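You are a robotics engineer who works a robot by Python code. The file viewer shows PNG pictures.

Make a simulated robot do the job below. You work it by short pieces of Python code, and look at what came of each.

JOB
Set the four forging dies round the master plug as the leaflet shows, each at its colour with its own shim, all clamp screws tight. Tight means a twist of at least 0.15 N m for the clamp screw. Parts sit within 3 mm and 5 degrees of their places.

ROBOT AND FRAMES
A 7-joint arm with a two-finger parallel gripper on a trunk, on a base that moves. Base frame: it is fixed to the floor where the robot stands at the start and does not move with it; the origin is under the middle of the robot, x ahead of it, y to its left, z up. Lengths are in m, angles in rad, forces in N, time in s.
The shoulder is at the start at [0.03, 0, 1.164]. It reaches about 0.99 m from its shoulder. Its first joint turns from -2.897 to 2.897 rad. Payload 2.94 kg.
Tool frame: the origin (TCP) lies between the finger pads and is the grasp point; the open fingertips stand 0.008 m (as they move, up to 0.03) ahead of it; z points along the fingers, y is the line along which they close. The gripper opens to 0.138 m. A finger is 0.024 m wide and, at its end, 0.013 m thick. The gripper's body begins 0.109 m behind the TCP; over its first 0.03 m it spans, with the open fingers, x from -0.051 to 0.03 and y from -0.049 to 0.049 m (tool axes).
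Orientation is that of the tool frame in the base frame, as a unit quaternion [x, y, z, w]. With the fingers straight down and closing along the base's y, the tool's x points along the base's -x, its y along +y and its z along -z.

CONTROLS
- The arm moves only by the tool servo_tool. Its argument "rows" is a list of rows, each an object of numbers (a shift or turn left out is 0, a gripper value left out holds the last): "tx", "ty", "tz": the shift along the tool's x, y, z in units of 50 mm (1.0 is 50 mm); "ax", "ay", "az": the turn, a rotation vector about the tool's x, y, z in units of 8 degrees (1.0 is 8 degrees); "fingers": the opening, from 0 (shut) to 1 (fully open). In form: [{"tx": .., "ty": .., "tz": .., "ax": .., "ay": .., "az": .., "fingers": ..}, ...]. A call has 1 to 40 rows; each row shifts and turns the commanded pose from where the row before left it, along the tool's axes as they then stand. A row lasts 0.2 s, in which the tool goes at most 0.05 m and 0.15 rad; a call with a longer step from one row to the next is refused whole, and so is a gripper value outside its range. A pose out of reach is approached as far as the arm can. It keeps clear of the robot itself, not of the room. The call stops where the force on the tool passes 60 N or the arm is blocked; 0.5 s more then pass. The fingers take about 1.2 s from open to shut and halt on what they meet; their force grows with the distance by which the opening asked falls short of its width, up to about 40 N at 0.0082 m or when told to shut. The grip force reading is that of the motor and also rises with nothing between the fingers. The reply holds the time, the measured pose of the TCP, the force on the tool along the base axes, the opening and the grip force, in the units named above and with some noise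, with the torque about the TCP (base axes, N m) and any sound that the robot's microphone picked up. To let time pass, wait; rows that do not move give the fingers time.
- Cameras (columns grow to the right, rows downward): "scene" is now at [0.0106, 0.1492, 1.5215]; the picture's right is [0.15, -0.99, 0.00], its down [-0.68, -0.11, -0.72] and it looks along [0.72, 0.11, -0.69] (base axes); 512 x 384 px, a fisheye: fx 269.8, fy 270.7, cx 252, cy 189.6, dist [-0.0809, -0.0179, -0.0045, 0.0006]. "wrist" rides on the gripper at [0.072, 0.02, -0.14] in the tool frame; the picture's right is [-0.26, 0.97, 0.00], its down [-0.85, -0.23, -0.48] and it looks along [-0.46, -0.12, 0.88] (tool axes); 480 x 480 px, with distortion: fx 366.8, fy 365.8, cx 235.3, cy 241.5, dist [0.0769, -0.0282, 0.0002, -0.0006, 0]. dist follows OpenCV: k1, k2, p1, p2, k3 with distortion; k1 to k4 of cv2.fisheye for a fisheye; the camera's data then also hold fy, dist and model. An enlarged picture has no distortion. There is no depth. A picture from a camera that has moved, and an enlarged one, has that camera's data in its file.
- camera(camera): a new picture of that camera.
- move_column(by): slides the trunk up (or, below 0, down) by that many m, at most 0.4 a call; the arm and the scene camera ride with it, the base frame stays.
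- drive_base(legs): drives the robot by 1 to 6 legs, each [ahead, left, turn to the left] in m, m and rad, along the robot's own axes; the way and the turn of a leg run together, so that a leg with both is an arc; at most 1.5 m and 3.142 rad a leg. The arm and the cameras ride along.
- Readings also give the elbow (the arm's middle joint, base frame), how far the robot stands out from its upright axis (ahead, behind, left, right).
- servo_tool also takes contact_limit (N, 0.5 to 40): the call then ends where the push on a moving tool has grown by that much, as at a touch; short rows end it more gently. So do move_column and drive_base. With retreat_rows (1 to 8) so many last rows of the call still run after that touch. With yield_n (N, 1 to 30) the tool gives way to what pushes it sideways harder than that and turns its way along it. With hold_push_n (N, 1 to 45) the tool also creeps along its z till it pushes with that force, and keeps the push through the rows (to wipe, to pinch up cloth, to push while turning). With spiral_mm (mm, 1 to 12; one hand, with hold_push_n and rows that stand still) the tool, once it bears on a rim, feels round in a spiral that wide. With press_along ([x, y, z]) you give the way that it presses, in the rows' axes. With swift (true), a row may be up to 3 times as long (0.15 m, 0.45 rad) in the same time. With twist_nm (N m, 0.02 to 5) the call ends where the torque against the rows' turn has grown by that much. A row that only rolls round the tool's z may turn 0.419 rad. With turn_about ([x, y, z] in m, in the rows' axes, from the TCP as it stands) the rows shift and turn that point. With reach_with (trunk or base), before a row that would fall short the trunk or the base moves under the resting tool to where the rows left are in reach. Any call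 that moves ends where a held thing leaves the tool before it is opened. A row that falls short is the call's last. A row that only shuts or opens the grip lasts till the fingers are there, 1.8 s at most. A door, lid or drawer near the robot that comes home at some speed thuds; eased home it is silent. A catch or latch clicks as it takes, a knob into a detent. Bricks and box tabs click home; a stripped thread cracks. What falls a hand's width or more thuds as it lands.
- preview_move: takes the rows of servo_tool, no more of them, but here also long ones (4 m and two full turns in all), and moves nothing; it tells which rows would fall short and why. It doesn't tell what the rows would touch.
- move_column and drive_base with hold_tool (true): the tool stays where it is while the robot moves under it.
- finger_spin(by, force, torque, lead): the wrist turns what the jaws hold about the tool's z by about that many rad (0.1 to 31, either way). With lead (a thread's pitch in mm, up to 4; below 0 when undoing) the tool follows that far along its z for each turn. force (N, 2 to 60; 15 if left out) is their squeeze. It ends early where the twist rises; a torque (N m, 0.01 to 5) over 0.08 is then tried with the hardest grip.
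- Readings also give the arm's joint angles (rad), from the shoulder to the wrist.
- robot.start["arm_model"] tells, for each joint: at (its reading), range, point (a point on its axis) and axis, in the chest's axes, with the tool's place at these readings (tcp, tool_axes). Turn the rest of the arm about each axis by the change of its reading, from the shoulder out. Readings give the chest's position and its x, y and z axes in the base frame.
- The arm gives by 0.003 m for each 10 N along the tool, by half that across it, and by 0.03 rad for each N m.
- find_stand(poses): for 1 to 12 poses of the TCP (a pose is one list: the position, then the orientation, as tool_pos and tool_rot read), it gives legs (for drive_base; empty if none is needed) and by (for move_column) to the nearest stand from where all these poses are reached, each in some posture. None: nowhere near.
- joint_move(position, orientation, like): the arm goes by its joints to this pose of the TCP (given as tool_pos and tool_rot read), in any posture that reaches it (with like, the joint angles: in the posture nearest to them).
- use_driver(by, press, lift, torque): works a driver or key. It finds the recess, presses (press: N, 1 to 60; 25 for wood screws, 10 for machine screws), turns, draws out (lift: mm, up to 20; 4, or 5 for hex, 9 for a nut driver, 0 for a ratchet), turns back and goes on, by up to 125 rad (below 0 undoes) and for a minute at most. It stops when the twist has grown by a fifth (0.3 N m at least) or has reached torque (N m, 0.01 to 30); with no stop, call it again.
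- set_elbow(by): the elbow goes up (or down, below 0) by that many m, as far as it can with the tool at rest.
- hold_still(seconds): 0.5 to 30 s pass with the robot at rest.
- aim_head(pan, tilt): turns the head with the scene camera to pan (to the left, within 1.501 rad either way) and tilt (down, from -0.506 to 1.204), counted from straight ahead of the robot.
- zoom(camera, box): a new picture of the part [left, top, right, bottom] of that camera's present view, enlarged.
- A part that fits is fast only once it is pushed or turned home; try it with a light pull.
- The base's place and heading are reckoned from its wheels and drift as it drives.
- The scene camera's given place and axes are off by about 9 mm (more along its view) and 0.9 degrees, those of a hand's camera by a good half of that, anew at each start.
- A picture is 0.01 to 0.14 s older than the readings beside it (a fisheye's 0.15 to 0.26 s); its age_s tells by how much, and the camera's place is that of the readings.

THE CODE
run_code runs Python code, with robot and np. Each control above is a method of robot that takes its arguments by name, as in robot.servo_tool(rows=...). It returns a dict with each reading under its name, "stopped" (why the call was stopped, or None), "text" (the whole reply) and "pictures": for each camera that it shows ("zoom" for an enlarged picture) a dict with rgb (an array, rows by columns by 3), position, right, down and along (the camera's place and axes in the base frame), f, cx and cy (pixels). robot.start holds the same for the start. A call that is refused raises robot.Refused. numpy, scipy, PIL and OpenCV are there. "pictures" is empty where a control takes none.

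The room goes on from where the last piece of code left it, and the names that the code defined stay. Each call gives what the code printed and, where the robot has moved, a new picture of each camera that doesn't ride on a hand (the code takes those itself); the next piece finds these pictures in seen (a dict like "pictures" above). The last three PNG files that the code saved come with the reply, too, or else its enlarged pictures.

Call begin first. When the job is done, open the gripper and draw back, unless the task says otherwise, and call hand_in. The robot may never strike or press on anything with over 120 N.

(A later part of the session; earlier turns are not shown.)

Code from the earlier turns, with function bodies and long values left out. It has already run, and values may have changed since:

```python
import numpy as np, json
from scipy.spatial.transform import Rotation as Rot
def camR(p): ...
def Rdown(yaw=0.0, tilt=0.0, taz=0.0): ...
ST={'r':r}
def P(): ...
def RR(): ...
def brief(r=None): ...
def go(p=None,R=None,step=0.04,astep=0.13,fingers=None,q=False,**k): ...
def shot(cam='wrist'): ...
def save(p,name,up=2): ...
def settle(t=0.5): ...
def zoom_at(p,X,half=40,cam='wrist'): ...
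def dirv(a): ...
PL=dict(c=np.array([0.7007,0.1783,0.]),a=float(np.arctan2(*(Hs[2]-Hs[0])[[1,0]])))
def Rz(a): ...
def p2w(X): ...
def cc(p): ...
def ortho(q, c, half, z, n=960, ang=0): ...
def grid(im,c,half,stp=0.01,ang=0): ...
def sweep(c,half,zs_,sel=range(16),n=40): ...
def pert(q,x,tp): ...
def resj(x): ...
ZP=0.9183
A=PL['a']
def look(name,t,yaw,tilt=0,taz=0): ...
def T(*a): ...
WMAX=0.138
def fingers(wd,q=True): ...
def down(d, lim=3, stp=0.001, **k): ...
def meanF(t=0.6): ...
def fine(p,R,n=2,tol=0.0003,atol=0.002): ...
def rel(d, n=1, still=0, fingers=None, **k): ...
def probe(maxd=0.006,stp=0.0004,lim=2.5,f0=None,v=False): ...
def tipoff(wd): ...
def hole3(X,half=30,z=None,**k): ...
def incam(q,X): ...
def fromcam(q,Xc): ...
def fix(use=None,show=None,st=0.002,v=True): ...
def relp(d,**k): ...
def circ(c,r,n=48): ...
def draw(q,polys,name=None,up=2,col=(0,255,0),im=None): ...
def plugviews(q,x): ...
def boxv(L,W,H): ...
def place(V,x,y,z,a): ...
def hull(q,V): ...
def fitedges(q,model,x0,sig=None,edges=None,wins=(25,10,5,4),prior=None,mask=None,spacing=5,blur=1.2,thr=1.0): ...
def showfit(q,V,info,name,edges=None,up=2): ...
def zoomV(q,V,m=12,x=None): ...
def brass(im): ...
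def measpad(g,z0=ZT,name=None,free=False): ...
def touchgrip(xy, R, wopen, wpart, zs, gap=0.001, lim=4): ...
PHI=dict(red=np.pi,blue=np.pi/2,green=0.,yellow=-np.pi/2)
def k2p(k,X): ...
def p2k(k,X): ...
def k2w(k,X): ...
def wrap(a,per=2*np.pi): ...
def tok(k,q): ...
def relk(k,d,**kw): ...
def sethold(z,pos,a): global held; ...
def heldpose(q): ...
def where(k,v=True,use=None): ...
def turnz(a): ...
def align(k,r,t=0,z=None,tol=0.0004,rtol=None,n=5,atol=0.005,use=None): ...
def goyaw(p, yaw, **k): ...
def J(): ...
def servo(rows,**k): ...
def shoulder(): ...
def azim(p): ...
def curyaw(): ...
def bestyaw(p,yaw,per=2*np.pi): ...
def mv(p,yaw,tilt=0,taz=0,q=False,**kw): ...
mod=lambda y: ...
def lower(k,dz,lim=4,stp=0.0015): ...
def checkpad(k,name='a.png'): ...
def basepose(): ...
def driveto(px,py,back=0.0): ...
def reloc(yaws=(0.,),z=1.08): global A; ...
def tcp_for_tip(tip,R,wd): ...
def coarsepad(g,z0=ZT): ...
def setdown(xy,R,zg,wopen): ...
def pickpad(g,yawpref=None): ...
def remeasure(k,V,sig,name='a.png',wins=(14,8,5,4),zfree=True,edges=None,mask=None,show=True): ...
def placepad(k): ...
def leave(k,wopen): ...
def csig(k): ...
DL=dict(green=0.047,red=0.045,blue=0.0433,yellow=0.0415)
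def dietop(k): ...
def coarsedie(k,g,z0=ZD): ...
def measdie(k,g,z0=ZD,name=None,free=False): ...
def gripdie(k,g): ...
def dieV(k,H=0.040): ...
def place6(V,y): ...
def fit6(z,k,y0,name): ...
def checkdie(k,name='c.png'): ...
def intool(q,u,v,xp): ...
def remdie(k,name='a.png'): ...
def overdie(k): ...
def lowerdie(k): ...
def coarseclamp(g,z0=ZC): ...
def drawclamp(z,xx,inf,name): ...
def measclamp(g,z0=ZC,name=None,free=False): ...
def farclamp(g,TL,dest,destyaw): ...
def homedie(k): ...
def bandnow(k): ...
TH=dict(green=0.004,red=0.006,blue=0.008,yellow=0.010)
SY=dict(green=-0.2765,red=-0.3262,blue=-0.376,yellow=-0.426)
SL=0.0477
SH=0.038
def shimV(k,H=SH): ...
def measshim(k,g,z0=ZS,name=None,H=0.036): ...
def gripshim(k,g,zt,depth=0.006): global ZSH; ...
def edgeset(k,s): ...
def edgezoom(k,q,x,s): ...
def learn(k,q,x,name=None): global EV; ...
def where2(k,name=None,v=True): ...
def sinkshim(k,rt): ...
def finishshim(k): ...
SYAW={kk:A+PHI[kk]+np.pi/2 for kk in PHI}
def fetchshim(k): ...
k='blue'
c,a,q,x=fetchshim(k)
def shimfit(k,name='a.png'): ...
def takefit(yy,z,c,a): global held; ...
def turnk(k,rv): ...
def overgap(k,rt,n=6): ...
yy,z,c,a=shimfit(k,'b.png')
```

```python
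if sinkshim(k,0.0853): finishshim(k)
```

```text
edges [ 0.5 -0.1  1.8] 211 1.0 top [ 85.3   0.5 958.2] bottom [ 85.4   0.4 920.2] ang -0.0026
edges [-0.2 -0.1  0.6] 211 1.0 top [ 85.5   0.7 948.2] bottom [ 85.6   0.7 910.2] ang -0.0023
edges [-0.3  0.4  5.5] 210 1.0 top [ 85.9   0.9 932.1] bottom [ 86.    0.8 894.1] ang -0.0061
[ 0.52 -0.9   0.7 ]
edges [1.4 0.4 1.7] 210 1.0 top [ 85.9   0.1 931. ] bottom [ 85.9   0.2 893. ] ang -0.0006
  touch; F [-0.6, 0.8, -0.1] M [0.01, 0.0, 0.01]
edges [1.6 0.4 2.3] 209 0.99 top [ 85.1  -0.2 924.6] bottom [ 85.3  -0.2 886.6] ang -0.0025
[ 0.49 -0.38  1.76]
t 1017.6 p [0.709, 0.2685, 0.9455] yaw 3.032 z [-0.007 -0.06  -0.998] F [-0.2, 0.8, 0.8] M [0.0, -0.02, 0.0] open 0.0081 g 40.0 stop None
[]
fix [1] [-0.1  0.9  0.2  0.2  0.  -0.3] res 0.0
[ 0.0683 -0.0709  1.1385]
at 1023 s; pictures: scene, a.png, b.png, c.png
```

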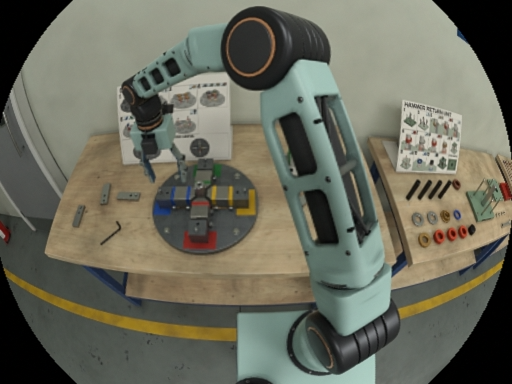

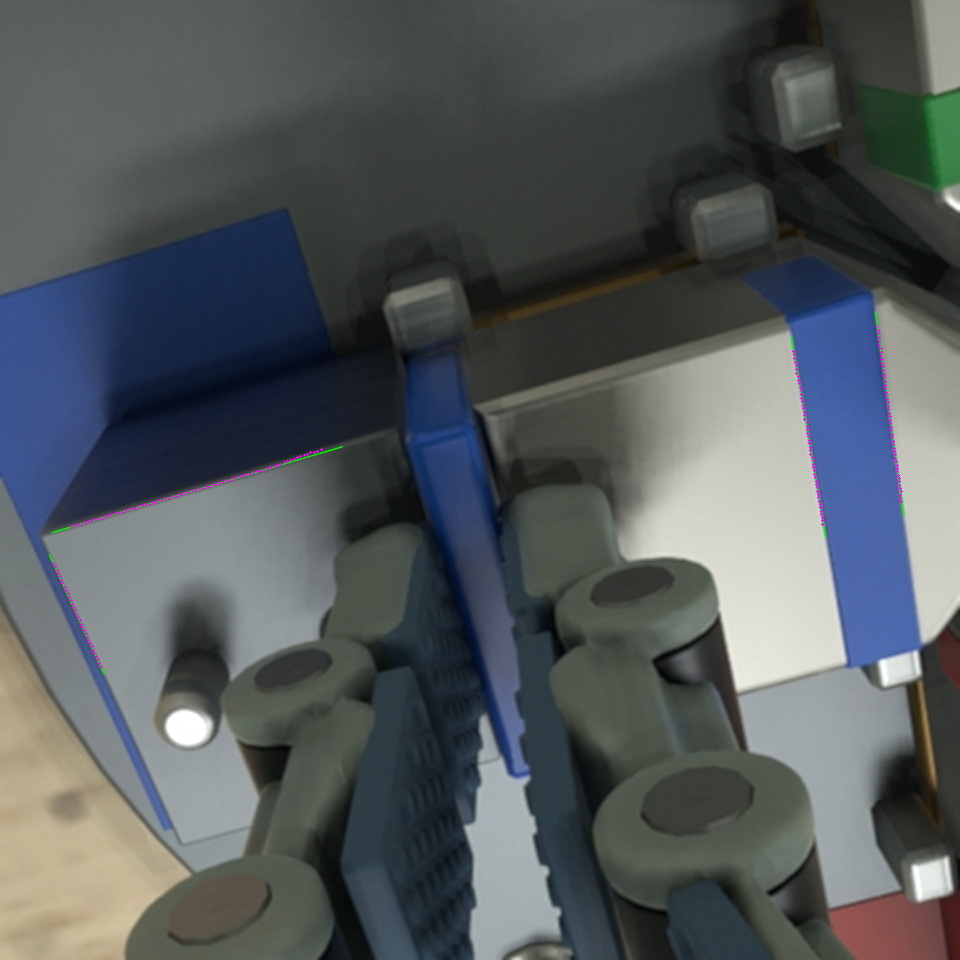

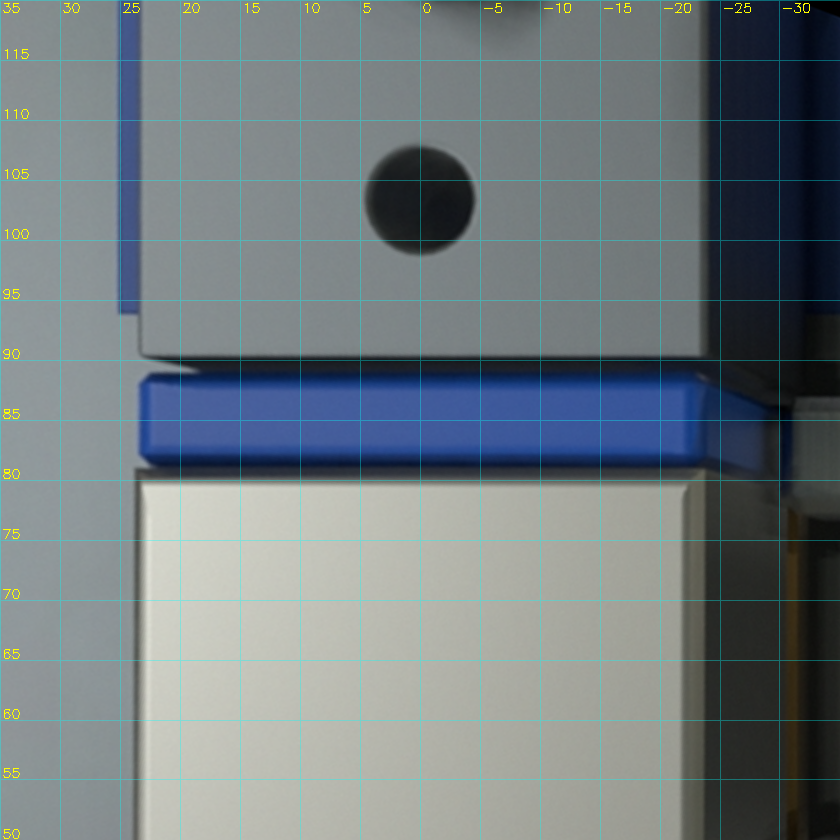

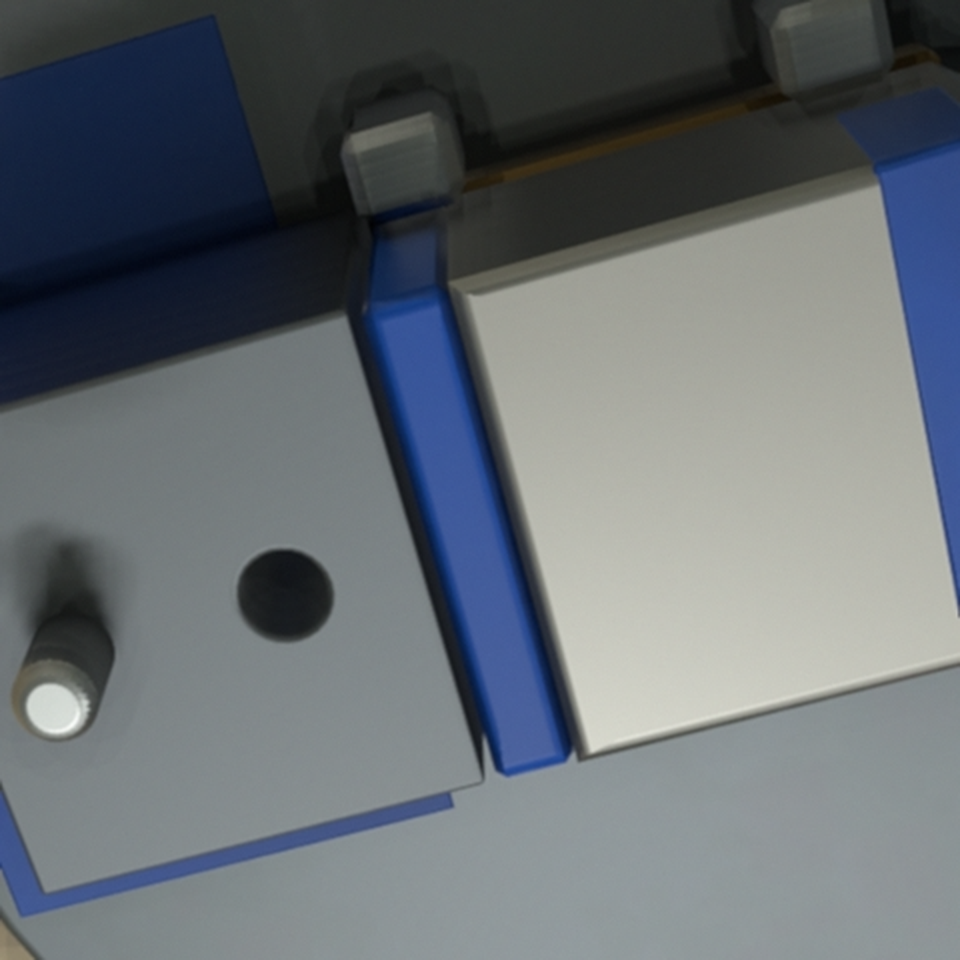

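```python
def gripshim(k,g,zt,depth=0.0068):
    Y=A; R=Rdown(Y); t=g[:2]+0.0005*dirv(A)[:2]; zz=zt-depth+tipoff(TH[k])
    r=go([t[0],t[1],zz],R,step=0.003,contact_limit=3,q=True); assert not r['stopped']
    fine([t[0],t[1],zz],R,n=1,tol=0.0008,atol=0.004)
    for i in range(4):
        settle(); g,z=measshim(k,g,z0=zt); e=Rz(-A)@(np.array([g[0],g[1],0])-P()); print('off',e[:2]*1000)
        if abs(e[1])<0.0004 and abs(e[0])<0.0025: break
        rel(Rz(A)@np.array([0.5*e[0],0.7*e[1],0]))
    brief(); f0=meanF()
    fingers(TH[k]+0.004); fingers(0.0); settle(); brief()
    assert abs(ST['r']['opening']-TH[k])<0.0025
    g2,z=measshim(k,g,z0=zt); sethold(z,[g2[0],g2[1],zt],g2[2]); print('tool-shim',Rz(-A)@(P()-[g2[0],g2[1],zt]))
    r=rel([0,0,0.02],n=10,contact_limit=6); brief()
    assert not r['stopped']
    go(P()+[0,0,0.11],R,q=True); print(meanF()-f0)
k='red'; c,a,q,x=fetchshim(k)
sethold(q,[c[0],c[1],ZP+SH],a); rel([0,0,0.004]); yy,z,c,a=shimfit(k,'b.png')
```

```text
shim [ 0.8499 -0.1585  1.4727  0.893 ] 108 0.98
shim [ 0.8495 -0.16    1.4713  0.893 ] 111 0.99
off [-1.8435 -2.5282]
shim [ 0.8492 -0.1594  1.4727  0.893 ] 110 0.99
off [-0.1261  1.1336]
shim [ 0.849  -0.1592  1.4718  0.893 ] 110 0.99
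off [-0.8559 -0.6874]
shim [ 0.8504 -0.1597  1.4723  0.893 ] 109 0.99
off [2.2132 1.3504]
t 1037.6 p [0.8496, -0.1588, 0.9126] yaw -0.106 z [ 0.     0.002 -1.   ] F [0.0, 0.3, 0.6] M [0.01, 0.01, 0.0] open 0.0214 g 0.0 stop None
t 1039.9 p [0.8494, -0.159, 0.9125] yaw -0.098 z [ 0.002  0.002 -1.   ] F [0.2, 0.0, 1.1] M [0.0, -0.01, 0.01] open 0.0058 g 38.9 stop None
shim [ 0.85   -0.158   1.4754  0.893 ] 99 0.97
tool-shim [-0.0005 -0.0011  0.0195]
t 1042.3 p [0.8503, -0.1582, 0.9337] yaw -0.098 z [ 0.002  0.002 -1.   ] F [0.1, -0.8, -1.3] M [-0.03, -0.02, 0.02] open 0.0058 g 38.8 stop None
[-0.29  0.41 -0.96]
t 1047.1 p [0.6292, 0.1872, 1.0406] yaw -1.667 z [-0.004  0.002 -1.   ] F [0.1, -0.6, -1.2] M [0.03, 0.02, 0.0] open 0.0058 g 39.4 stop None
   J [-1.047, 0.375, -0.475, 1.864, 0.211, 0.955, 2.033] elbow [0.3505, 0.0674, 1.4905]
t 1048.1 p [0.6277, 0.191, 0.9898] yaw -1.676 z [ 0.003 -0.    -1.   ] F [0.8, -0.1, -0.4] M [0.01, -0.02, 0.02] open 0.0058 g 39.7 stop None
   J [-1.031, 0.457, -0.443, 1.915, 0.258, 0.824, 2.016] elbow [0.3679, 0.0903, 1.4752]
holes [0, 3] [0.7 0.3 0.8] held r,t,z [ 71.8  -3.5 970.5] ang 0.0016 lean [-0.  0.]
t 1053.4 p [0.6224, 0.1891, 0.9734] yaw -1.673 z [ 0.003 -0.    -1.   ] F [0.4, 1.4, 0.4] M [0.04, 0.02, 0.01] open 0.0058 g 39.2 stop stopped in row 15: the force on the tool changed by as much as was asked; the commanded pose now lies on the row's line, as far along as the tool got
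holes [0, 3] [ 1.7  0.1 -0.1] held r,t,z [ 76.    0.3 956.8] ang 0.0013 lean [2. 2.]
height of shim 0.03845372693673843
learned [ 0.1   0.31  0.05  0.04 -0.7 ] 210 1.0
edges [ 1.4  1.4 -1.1] 209 1.0 top [ 75.9   0.3 959.9] bottom [ 76.    0.3 921.9] ang 0.0012
shim top r,t [76.1   1.11] lean -0.0158 foot r 76.70 226 0.93
at 1055 s; pictures: scene, c.png, a.png, b.png
```

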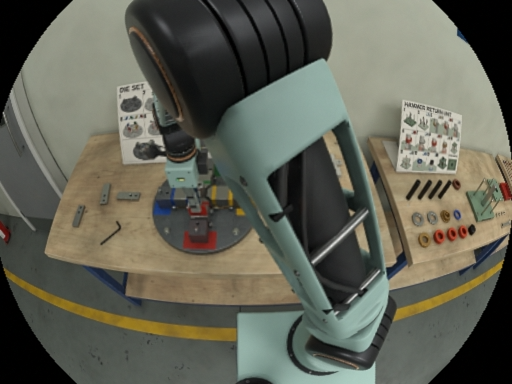

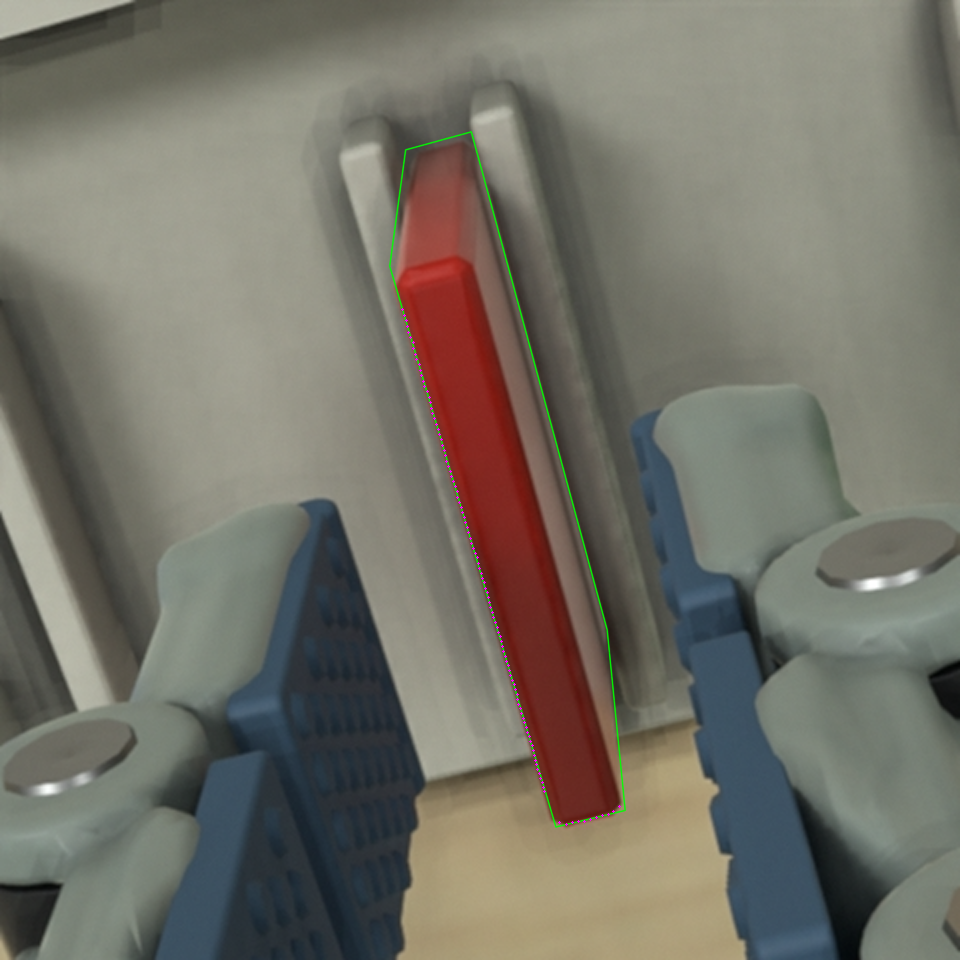

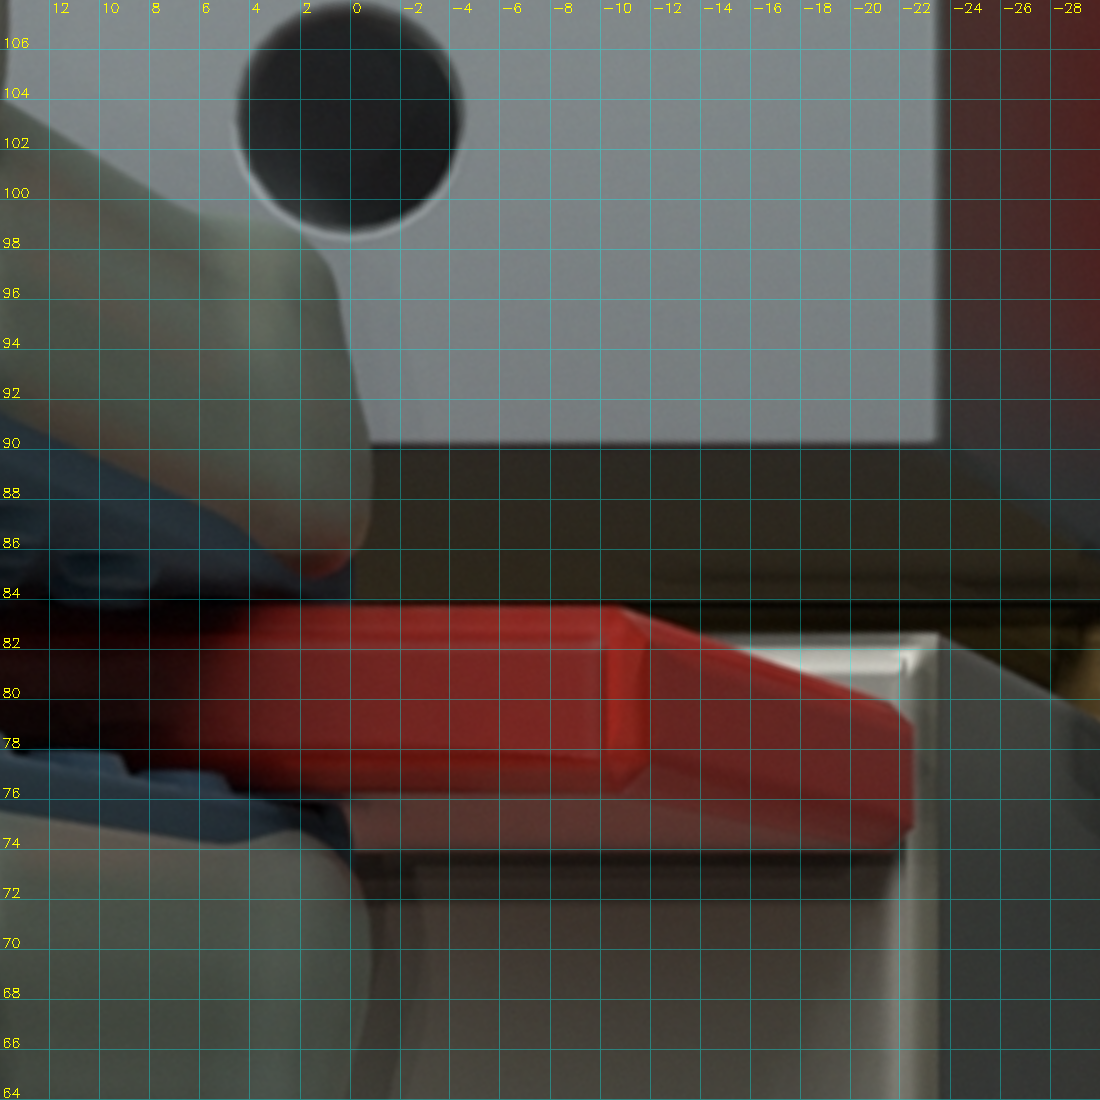

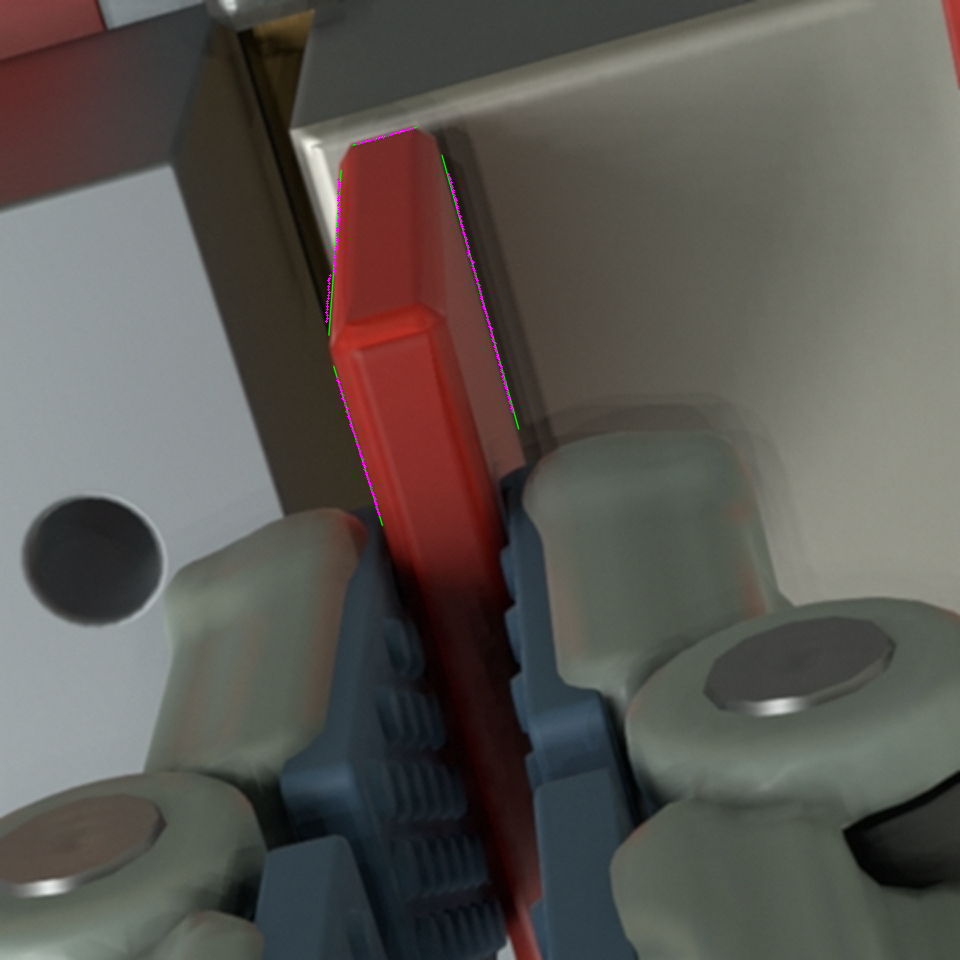

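```python
takefit(yy,z,c,a); turnk(k,[0,-yy[2],0]); yy,z,c,a=shimfit(k); takefit(yy,z,c,a)
if overgap(k,0.0862) and sinkshim(k,0.0862): finishshim(k)
```

```text
edges [2.  1.1 0.2] 209 1.0 top [ 75.4   1.  959.2] bottom [ 75.6   1.  921.2] ang 0.0006
shim top r,t [75.52  1.03] lean -0.0004 foot r 75.53 227 0.96
edges [2.  1.2 0.4] 209 1.0 top [ 75.5   1.1 959.1] bottom [ 75.6   1.1 921.1] ang 0.0004
edges [ 1.6  0.8 -0.6] 211 0.92 top [ 86.6   1.1 959.8] bottom [ 86.6   1.  921.8] ang 0.0019
edges [ 0.5  2.4 -1. ] 208 0.9 top [ 86.5   0.1 959.4] bottom [ 86.5   0.1 921.4] ang 0.0015
edges [ 0.2  0.8 -1. ] 210 0.84 top [ 85.5   0.2 959.6] bottom [ 85.4   0.1 921.6] ang 0.0012
edges [ 0.2  0.8 -0.9] 210 0.84 top [ 85.5   0.2 959.6] bottom [ 85.5   0.1 921.6] ang 0.0011
edges [ 2.7 -0.  -0.4] 178 1.0 top [ 86.2   0.4 959.4] bottom [ 86.2   0.3 921.4] ang 0.0004
edges [ 2.7  0.  -0.7] 183 0.97 top [ 86.2   0.3 959.4] bottom [ 86.2   0.3 921.4] ang 0.0006
edges [ 1.5  0.4 -0.5] 209 0.85 top [ 86.7  -0.1 948.8] bottom [ 86.7  -0.2 910.8] ang -0.0007
edges [ 2.  -0.   0.8] 208 1.0 top [ 87.   -0.3 932.5] bottom [ 87.   -0.4 894.5] ang 0.0004
[ 0.42  0.11 -0.43]
edges [ 2.1 -0.   0.9] 208 1.0 top [ 87.   -0.4 932.6] bottom [ 87.   -0.4 894.6] ang 0.0004
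edges [ 2.1 -0.   1.2] 208 1.0 top [ 87.   -0.4 932.6] bottom [ 87.   -0.4 894.6] ang 0.0000
edges [-0.3  0.7  2.5] 209 1.0 top [ 87.    0.5 932.6] bottom [ 87.    0.5 894.6] ang -0.0007
edges [-0.3  0.8  1.8] 209 1.0 top [ 87.    0.5 932.5] bottom [ 87.    0.5 894.5] ang 0.0000
  touch; F [-0.5, 0.2, 1.2] M [0.02, 0.01, 0.0]
edges [ 0.3  0.4 -0.8] 208 0.85 top [ 86.4   0.3 925.5] bottom [ 86.3   0.2 887.5] ang 0.0013
[-0.79  0.46  0.65]
t 1076.8 p [0.6117, 0.191, 0.946] yaw -1.676 z [ 0.014 -0.001 -1.   ] F [-0.4, -0.5, -0.3] M [0.04, 0.03, -0.02] open 0.0058 g 39.1 stop None
[]
fix [0] [ 0.2 -0.1 -0.  -0.  -0.   0.1] res 0.0
[ 0.0676 -0.0684  1.1365]
at 1082 s; pictures: scene, a.png, b.png, c.png
```

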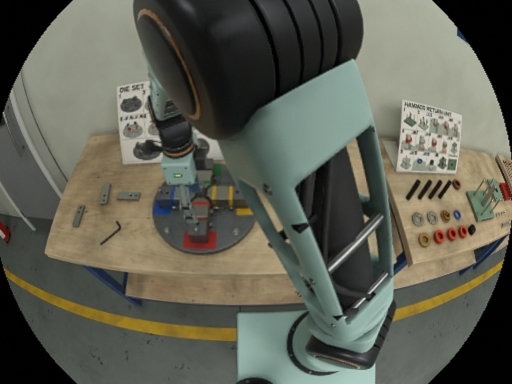

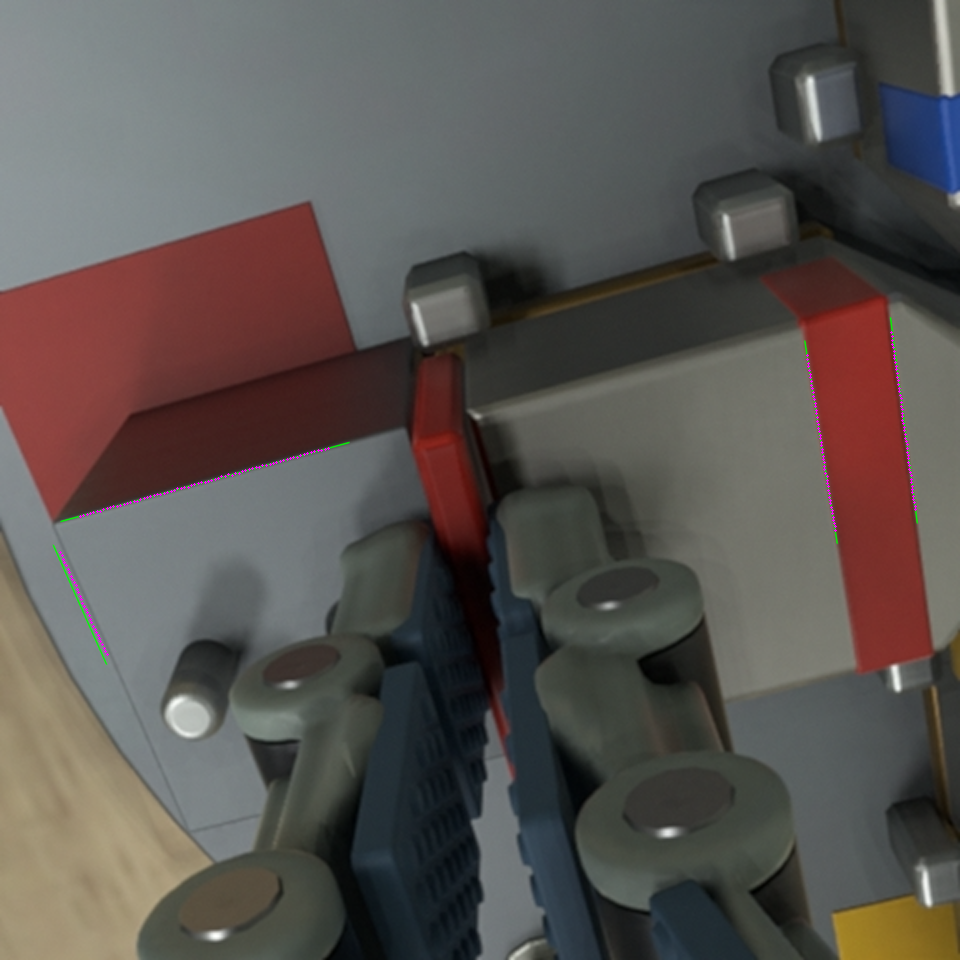

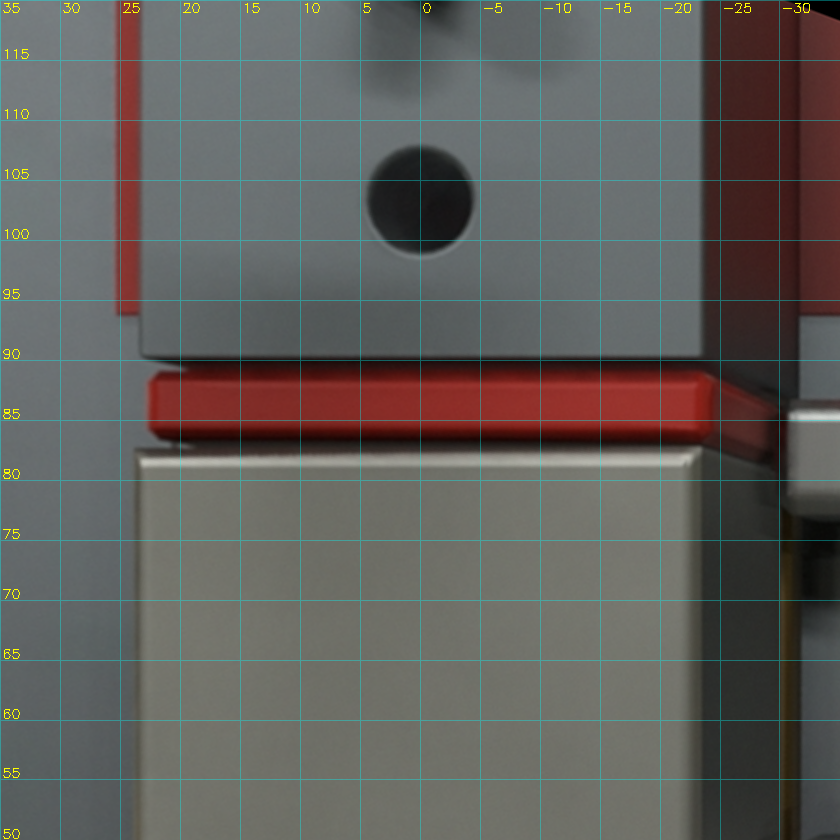

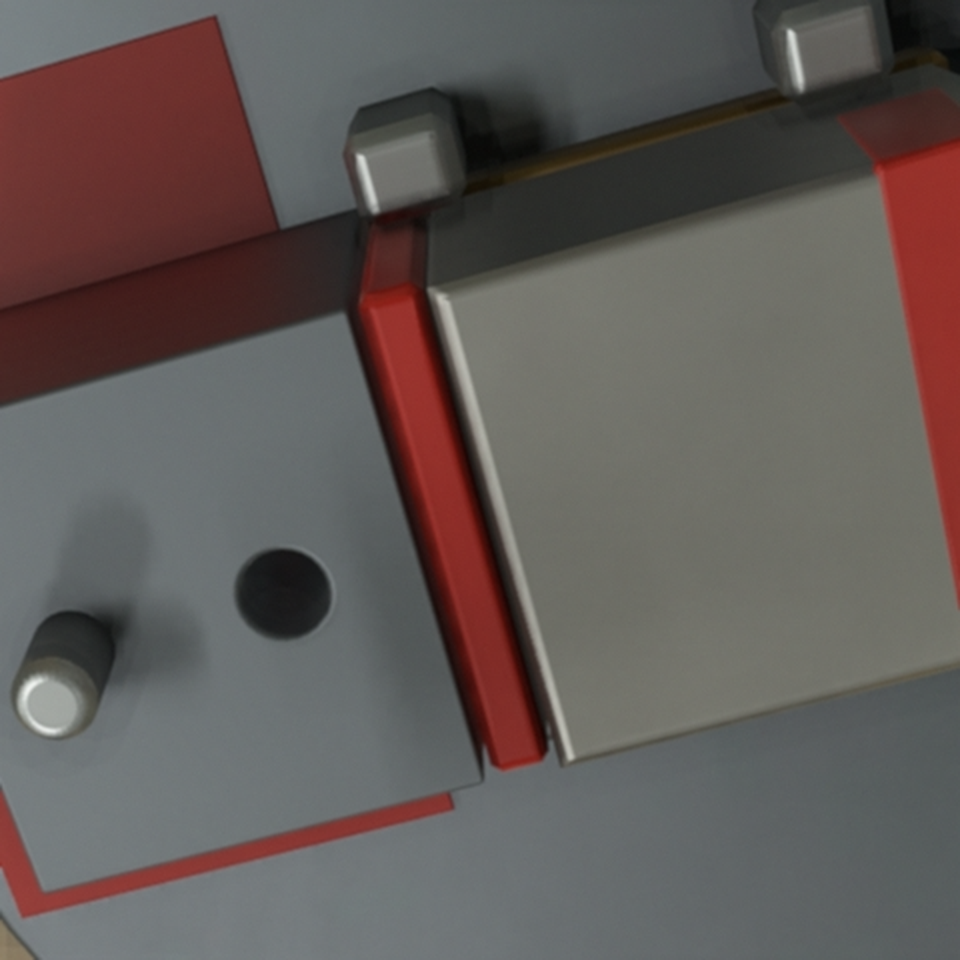

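```python
import inspect
print(brief() if callable(brief) else '')
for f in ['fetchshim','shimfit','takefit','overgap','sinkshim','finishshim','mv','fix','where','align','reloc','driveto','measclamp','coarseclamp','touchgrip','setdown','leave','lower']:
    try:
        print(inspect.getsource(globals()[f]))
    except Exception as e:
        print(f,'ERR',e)
```

```text
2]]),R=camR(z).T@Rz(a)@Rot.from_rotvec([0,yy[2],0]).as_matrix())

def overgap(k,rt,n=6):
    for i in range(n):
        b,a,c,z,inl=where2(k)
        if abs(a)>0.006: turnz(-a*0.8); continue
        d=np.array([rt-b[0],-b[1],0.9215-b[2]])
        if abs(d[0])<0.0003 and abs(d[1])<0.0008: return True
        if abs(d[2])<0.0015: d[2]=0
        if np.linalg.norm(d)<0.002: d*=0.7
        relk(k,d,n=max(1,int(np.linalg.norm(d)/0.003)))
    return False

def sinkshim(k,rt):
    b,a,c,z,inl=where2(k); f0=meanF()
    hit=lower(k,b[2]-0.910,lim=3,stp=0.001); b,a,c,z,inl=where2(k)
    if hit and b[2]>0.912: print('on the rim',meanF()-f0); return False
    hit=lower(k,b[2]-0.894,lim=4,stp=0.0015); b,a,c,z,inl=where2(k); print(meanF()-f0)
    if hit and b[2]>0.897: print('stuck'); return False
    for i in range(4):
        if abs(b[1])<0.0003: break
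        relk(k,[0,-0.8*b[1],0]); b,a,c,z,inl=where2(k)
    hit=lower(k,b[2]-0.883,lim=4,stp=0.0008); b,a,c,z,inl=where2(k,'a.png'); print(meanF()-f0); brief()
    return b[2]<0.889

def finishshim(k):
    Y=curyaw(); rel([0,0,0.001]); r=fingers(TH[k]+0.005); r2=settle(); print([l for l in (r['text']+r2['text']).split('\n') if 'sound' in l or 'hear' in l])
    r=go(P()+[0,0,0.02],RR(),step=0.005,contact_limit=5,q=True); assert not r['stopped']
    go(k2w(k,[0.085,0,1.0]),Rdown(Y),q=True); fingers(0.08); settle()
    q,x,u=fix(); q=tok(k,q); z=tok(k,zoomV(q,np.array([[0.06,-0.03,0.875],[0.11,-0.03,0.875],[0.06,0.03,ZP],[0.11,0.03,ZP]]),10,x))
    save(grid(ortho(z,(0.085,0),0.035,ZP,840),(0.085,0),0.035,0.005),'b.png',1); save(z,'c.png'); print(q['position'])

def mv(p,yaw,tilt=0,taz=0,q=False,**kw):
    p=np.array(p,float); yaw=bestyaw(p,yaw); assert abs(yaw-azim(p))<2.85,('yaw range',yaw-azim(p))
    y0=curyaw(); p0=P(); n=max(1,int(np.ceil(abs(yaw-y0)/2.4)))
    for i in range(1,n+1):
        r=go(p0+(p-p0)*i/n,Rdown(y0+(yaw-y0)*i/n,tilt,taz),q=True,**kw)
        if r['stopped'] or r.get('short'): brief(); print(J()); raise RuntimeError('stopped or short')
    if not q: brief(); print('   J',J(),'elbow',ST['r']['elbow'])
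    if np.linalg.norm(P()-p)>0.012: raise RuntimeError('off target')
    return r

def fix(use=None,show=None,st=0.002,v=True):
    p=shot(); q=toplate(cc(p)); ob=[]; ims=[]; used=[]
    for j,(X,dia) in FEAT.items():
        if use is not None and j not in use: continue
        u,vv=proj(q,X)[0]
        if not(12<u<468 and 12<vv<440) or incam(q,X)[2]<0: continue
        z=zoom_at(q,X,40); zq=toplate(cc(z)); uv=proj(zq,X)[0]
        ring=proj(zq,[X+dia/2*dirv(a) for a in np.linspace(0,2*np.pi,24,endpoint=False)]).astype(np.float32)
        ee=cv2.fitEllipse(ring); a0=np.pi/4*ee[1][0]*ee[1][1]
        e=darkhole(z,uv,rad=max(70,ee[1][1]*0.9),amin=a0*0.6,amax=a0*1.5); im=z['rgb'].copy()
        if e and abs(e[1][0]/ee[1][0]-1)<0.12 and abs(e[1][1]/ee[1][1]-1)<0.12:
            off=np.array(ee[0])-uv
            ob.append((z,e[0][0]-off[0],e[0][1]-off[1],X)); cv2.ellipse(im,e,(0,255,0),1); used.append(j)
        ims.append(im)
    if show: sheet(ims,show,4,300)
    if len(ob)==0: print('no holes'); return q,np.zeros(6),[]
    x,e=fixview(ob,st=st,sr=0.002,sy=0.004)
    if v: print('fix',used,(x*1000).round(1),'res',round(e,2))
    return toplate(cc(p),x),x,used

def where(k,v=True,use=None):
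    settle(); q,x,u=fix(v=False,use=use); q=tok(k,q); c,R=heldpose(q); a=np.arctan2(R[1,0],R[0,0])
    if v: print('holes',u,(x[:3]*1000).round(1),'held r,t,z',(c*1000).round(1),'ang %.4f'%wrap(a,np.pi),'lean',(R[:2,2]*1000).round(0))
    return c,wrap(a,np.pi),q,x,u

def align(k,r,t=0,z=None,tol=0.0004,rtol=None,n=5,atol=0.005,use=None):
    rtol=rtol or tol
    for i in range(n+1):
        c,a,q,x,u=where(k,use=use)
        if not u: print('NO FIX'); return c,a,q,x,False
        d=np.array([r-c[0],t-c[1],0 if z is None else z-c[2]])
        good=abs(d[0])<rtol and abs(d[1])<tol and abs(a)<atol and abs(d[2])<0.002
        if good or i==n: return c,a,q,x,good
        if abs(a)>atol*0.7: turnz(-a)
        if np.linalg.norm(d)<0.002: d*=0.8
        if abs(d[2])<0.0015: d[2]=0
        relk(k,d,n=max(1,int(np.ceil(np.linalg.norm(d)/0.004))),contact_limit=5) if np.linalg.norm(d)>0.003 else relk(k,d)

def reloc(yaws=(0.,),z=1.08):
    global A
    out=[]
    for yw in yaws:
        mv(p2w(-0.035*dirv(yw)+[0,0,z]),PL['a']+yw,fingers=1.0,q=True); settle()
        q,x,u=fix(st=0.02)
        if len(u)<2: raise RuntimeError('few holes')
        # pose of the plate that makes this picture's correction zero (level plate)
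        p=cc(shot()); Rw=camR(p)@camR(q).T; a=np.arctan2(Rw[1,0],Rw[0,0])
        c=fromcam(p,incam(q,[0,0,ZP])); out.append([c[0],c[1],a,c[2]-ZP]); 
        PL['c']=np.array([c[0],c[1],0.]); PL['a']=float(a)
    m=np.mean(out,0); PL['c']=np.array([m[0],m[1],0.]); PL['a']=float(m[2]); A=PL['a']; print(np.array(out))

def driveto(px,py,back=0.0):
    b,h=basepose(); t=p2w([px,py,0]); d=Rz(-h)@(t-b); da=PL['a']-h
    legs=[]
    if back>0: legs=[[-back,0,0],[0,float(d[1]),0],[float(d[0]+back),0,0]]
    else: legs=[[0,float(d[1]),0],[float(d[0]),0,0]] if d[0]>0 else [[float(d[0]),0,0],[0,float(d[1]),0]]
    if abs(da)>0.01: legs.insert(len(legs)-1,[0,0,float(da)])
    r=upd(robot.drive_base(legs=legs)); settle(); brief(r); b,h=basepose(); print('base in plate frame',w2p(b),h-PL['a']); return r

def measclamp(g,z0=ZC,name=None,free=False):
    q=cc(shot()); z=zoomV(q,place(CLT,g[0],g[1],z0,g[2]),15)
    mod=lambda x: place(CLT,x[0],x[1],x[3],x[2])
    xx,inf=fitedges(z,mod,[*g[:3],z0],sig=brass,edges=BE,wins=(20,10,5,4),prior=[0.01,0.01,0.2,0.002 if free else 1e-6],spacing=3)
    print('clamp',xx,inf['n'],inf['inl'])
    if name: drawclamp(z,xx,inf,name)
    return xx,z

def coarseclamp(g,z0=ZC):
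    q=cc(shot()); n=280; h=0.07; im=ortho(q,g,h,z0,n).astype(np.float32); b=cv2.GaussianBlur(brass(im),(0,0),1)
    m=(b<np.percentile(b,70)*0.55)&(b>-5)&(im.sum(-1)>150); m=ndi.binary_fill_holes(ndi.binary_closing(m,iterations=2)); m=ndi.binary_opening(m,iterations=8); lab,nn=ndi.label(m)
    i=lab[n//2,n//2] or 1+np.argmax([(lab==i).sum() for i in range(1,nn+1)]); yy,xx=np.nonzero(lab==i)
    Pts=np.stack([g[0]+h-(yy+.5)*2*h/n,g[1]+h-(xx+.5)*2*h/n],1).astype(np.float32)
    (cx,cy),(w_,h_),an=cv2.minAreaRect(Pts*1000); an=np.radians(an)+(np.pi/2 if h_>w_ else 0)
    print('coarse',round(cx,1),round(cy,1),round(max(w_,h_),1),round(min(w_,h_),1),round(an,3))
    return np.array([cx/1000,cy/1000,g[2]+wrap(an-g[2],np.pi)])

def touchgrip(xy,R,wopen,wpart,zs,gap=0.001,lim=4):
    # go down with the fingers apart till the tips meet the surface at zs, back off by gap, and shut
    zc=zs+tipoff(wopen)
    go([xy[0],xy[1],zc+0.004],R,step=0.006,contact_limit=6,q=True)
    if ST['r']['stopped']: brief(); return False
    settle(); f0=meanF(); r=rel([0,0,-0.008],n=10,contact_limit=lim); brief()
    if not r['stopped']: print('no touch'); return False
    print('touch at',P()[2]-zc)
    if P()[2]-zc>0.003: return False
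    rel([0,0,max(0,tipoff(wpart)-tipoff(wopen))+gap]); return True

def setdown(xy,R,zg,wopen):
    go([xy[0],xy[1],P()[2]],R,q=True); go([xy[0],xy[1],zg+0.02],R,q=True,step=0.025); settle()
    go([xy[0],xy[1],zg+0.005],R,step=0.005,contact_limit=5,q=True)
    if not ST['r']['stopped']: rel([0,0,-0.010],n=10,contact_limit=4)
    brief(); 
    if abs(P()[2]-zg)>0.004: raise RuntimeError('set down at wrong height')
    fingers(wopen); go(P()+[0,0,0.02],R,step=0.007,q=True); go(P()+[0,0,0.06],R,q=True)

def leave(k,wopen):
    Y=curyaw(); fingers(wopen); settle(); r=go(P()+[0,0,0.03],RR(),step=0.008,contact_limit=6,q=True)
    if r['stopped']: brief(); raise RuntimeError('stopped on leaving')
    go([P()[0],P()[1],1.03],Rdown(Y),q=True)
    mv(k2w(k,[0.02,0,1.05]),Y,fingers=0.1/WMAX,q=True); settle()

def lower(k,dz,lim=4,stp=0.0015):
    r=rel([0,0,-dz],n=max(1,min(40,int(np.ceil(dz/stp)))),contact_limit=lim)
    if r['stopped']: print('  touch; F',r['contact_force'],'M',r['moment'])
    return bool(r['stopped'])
at 1082 s; pictures: none, as the robot has not moved
```

```python
print(J(), ST['r']['elbow'])
```

```text
[-1.056, 0.41, -0.45, 1.948, 0.234, 0.833, 2.046] [0.3536, 0.0825, 1.4818]
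at 1082 s; pictures: none, as the robot has not moved
```

```python
print(SYAW, TH)
k='green'; c,a,q,x=fetchshim(k)
```

```text
{'red': 4.610498095600251, 'blue': 3.0397017688053545, 'green': 1.468905442010458, 'yellow': -0.10189088478443864} {'green': 0.004, 'red': 0.006, 'blue': 0.008, 'yellow': 0.01}
shim [ 0.856  -0.1099  1.4699  0.893 ] 104 0.98
shim [ 0.8537 -0.1107  1.4712  0.893 ] 106 0.99
off [-2.9378 -2.2345]
shim [ 0.8555 -0.1094  1.4708  0.893 ] 105 0.98
off [-0.0123  0.9612]
shim [ 0.8549 -0.1103  1.4725  0.893 ] 105 0.98
off [ 1.0957 -0.6703]
shim [ 0.8546 -0.1108  1.4726  0.893 ] 106 0.98
off [-1.1031 -1.3809]
t 1094.2 p [0.8538, -0.1101, 0.9161] yaw -0.094 z [-0.004 -0.008 -1.   ] F [0.7, 0.1, 0.6] M [0.02, 0.0, 0.0] open 0.0197 g 0.1 stop None
t 1096.8 p [0.8538, -0.1105, 0.9158] yaw -0.094 z [-0.004 -0.008 -1.   ] F [-0.2, -0.5, 0.1] M [-0.01, -0.02, 0.0] open 0.0041 g 37.5 stop None
shim [ 0.8569 -0.1111  1.5052  0.893 ] 51 0.75
tool-shim [-0.0031  0.0003  0.0228]
t 1099.2 p [0.8551, -0.1105, 0.9335] yaw -0.094 z [-0.004 -0.008 -1.   ] F [-0.5, 0.9, -0.2] M [-0.02, 0.0, 0.0] open 0.0041 g 37.8 stop None
[-0.16 -0.23 -0.13]
t 1103.9 p [0.7727, 0.1735, 1.0418] yaw 1.468 z [ 0.003  0.003 -1.   ] F [0.6, -0.8, -0.2] M [0.05, -0.02, 0.01] open 0.0041 g 37.9 stop None
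   J [-0.382, 0.654, 0.195, 1.365, -0.127, 1.131, -0.986] elbow [0.4805, 0.0253, 1.4299]
t 1104.9 p [0.7716, 0.176, 0.9901] yaw 1.469 z [-0.003  0.    -1.   ] F [1.1, 0.4, -0.8] M [0.03, -0.02, 0.0] open 0.0041 g 37.6 stop None
   J [-0.391, 0.719, 0.188, 1.41, -0.143, 1.028, -0.972] elbow [0.4926, 0.0287, 1.4134]
holes [1, 2] [-0.2 -1.2  0.4] held r,t,z [ 71.9   7.3 967.6] ang 0.0305 lean [12. -6.]
t 1110.4 p [0.7771, 0.1699, 0.9788] yaw 1.439 z [-0.001  0.002 -1.   ] F [0.3, -0.1, 0.3] M [0.01, 0.02, 0.02] open 0.0041 g 37.7 stop stopped in row 14: the force on the tool changed by as much as was asked; the commanded pose now lies on the row's line, as far along as the tool got
holes [1] [-0.   0.2  0.2] held r,t,z [ 77.7   1.  956. ] ang 0.0007 lean [11. -6.]
height of shim 0.03767399549487671
learned [-0.15  0.32 -0.1  -0.08  3.87] 208 1.0
at 1111 s; pictures: scene, c.png, a.png, b.png
```

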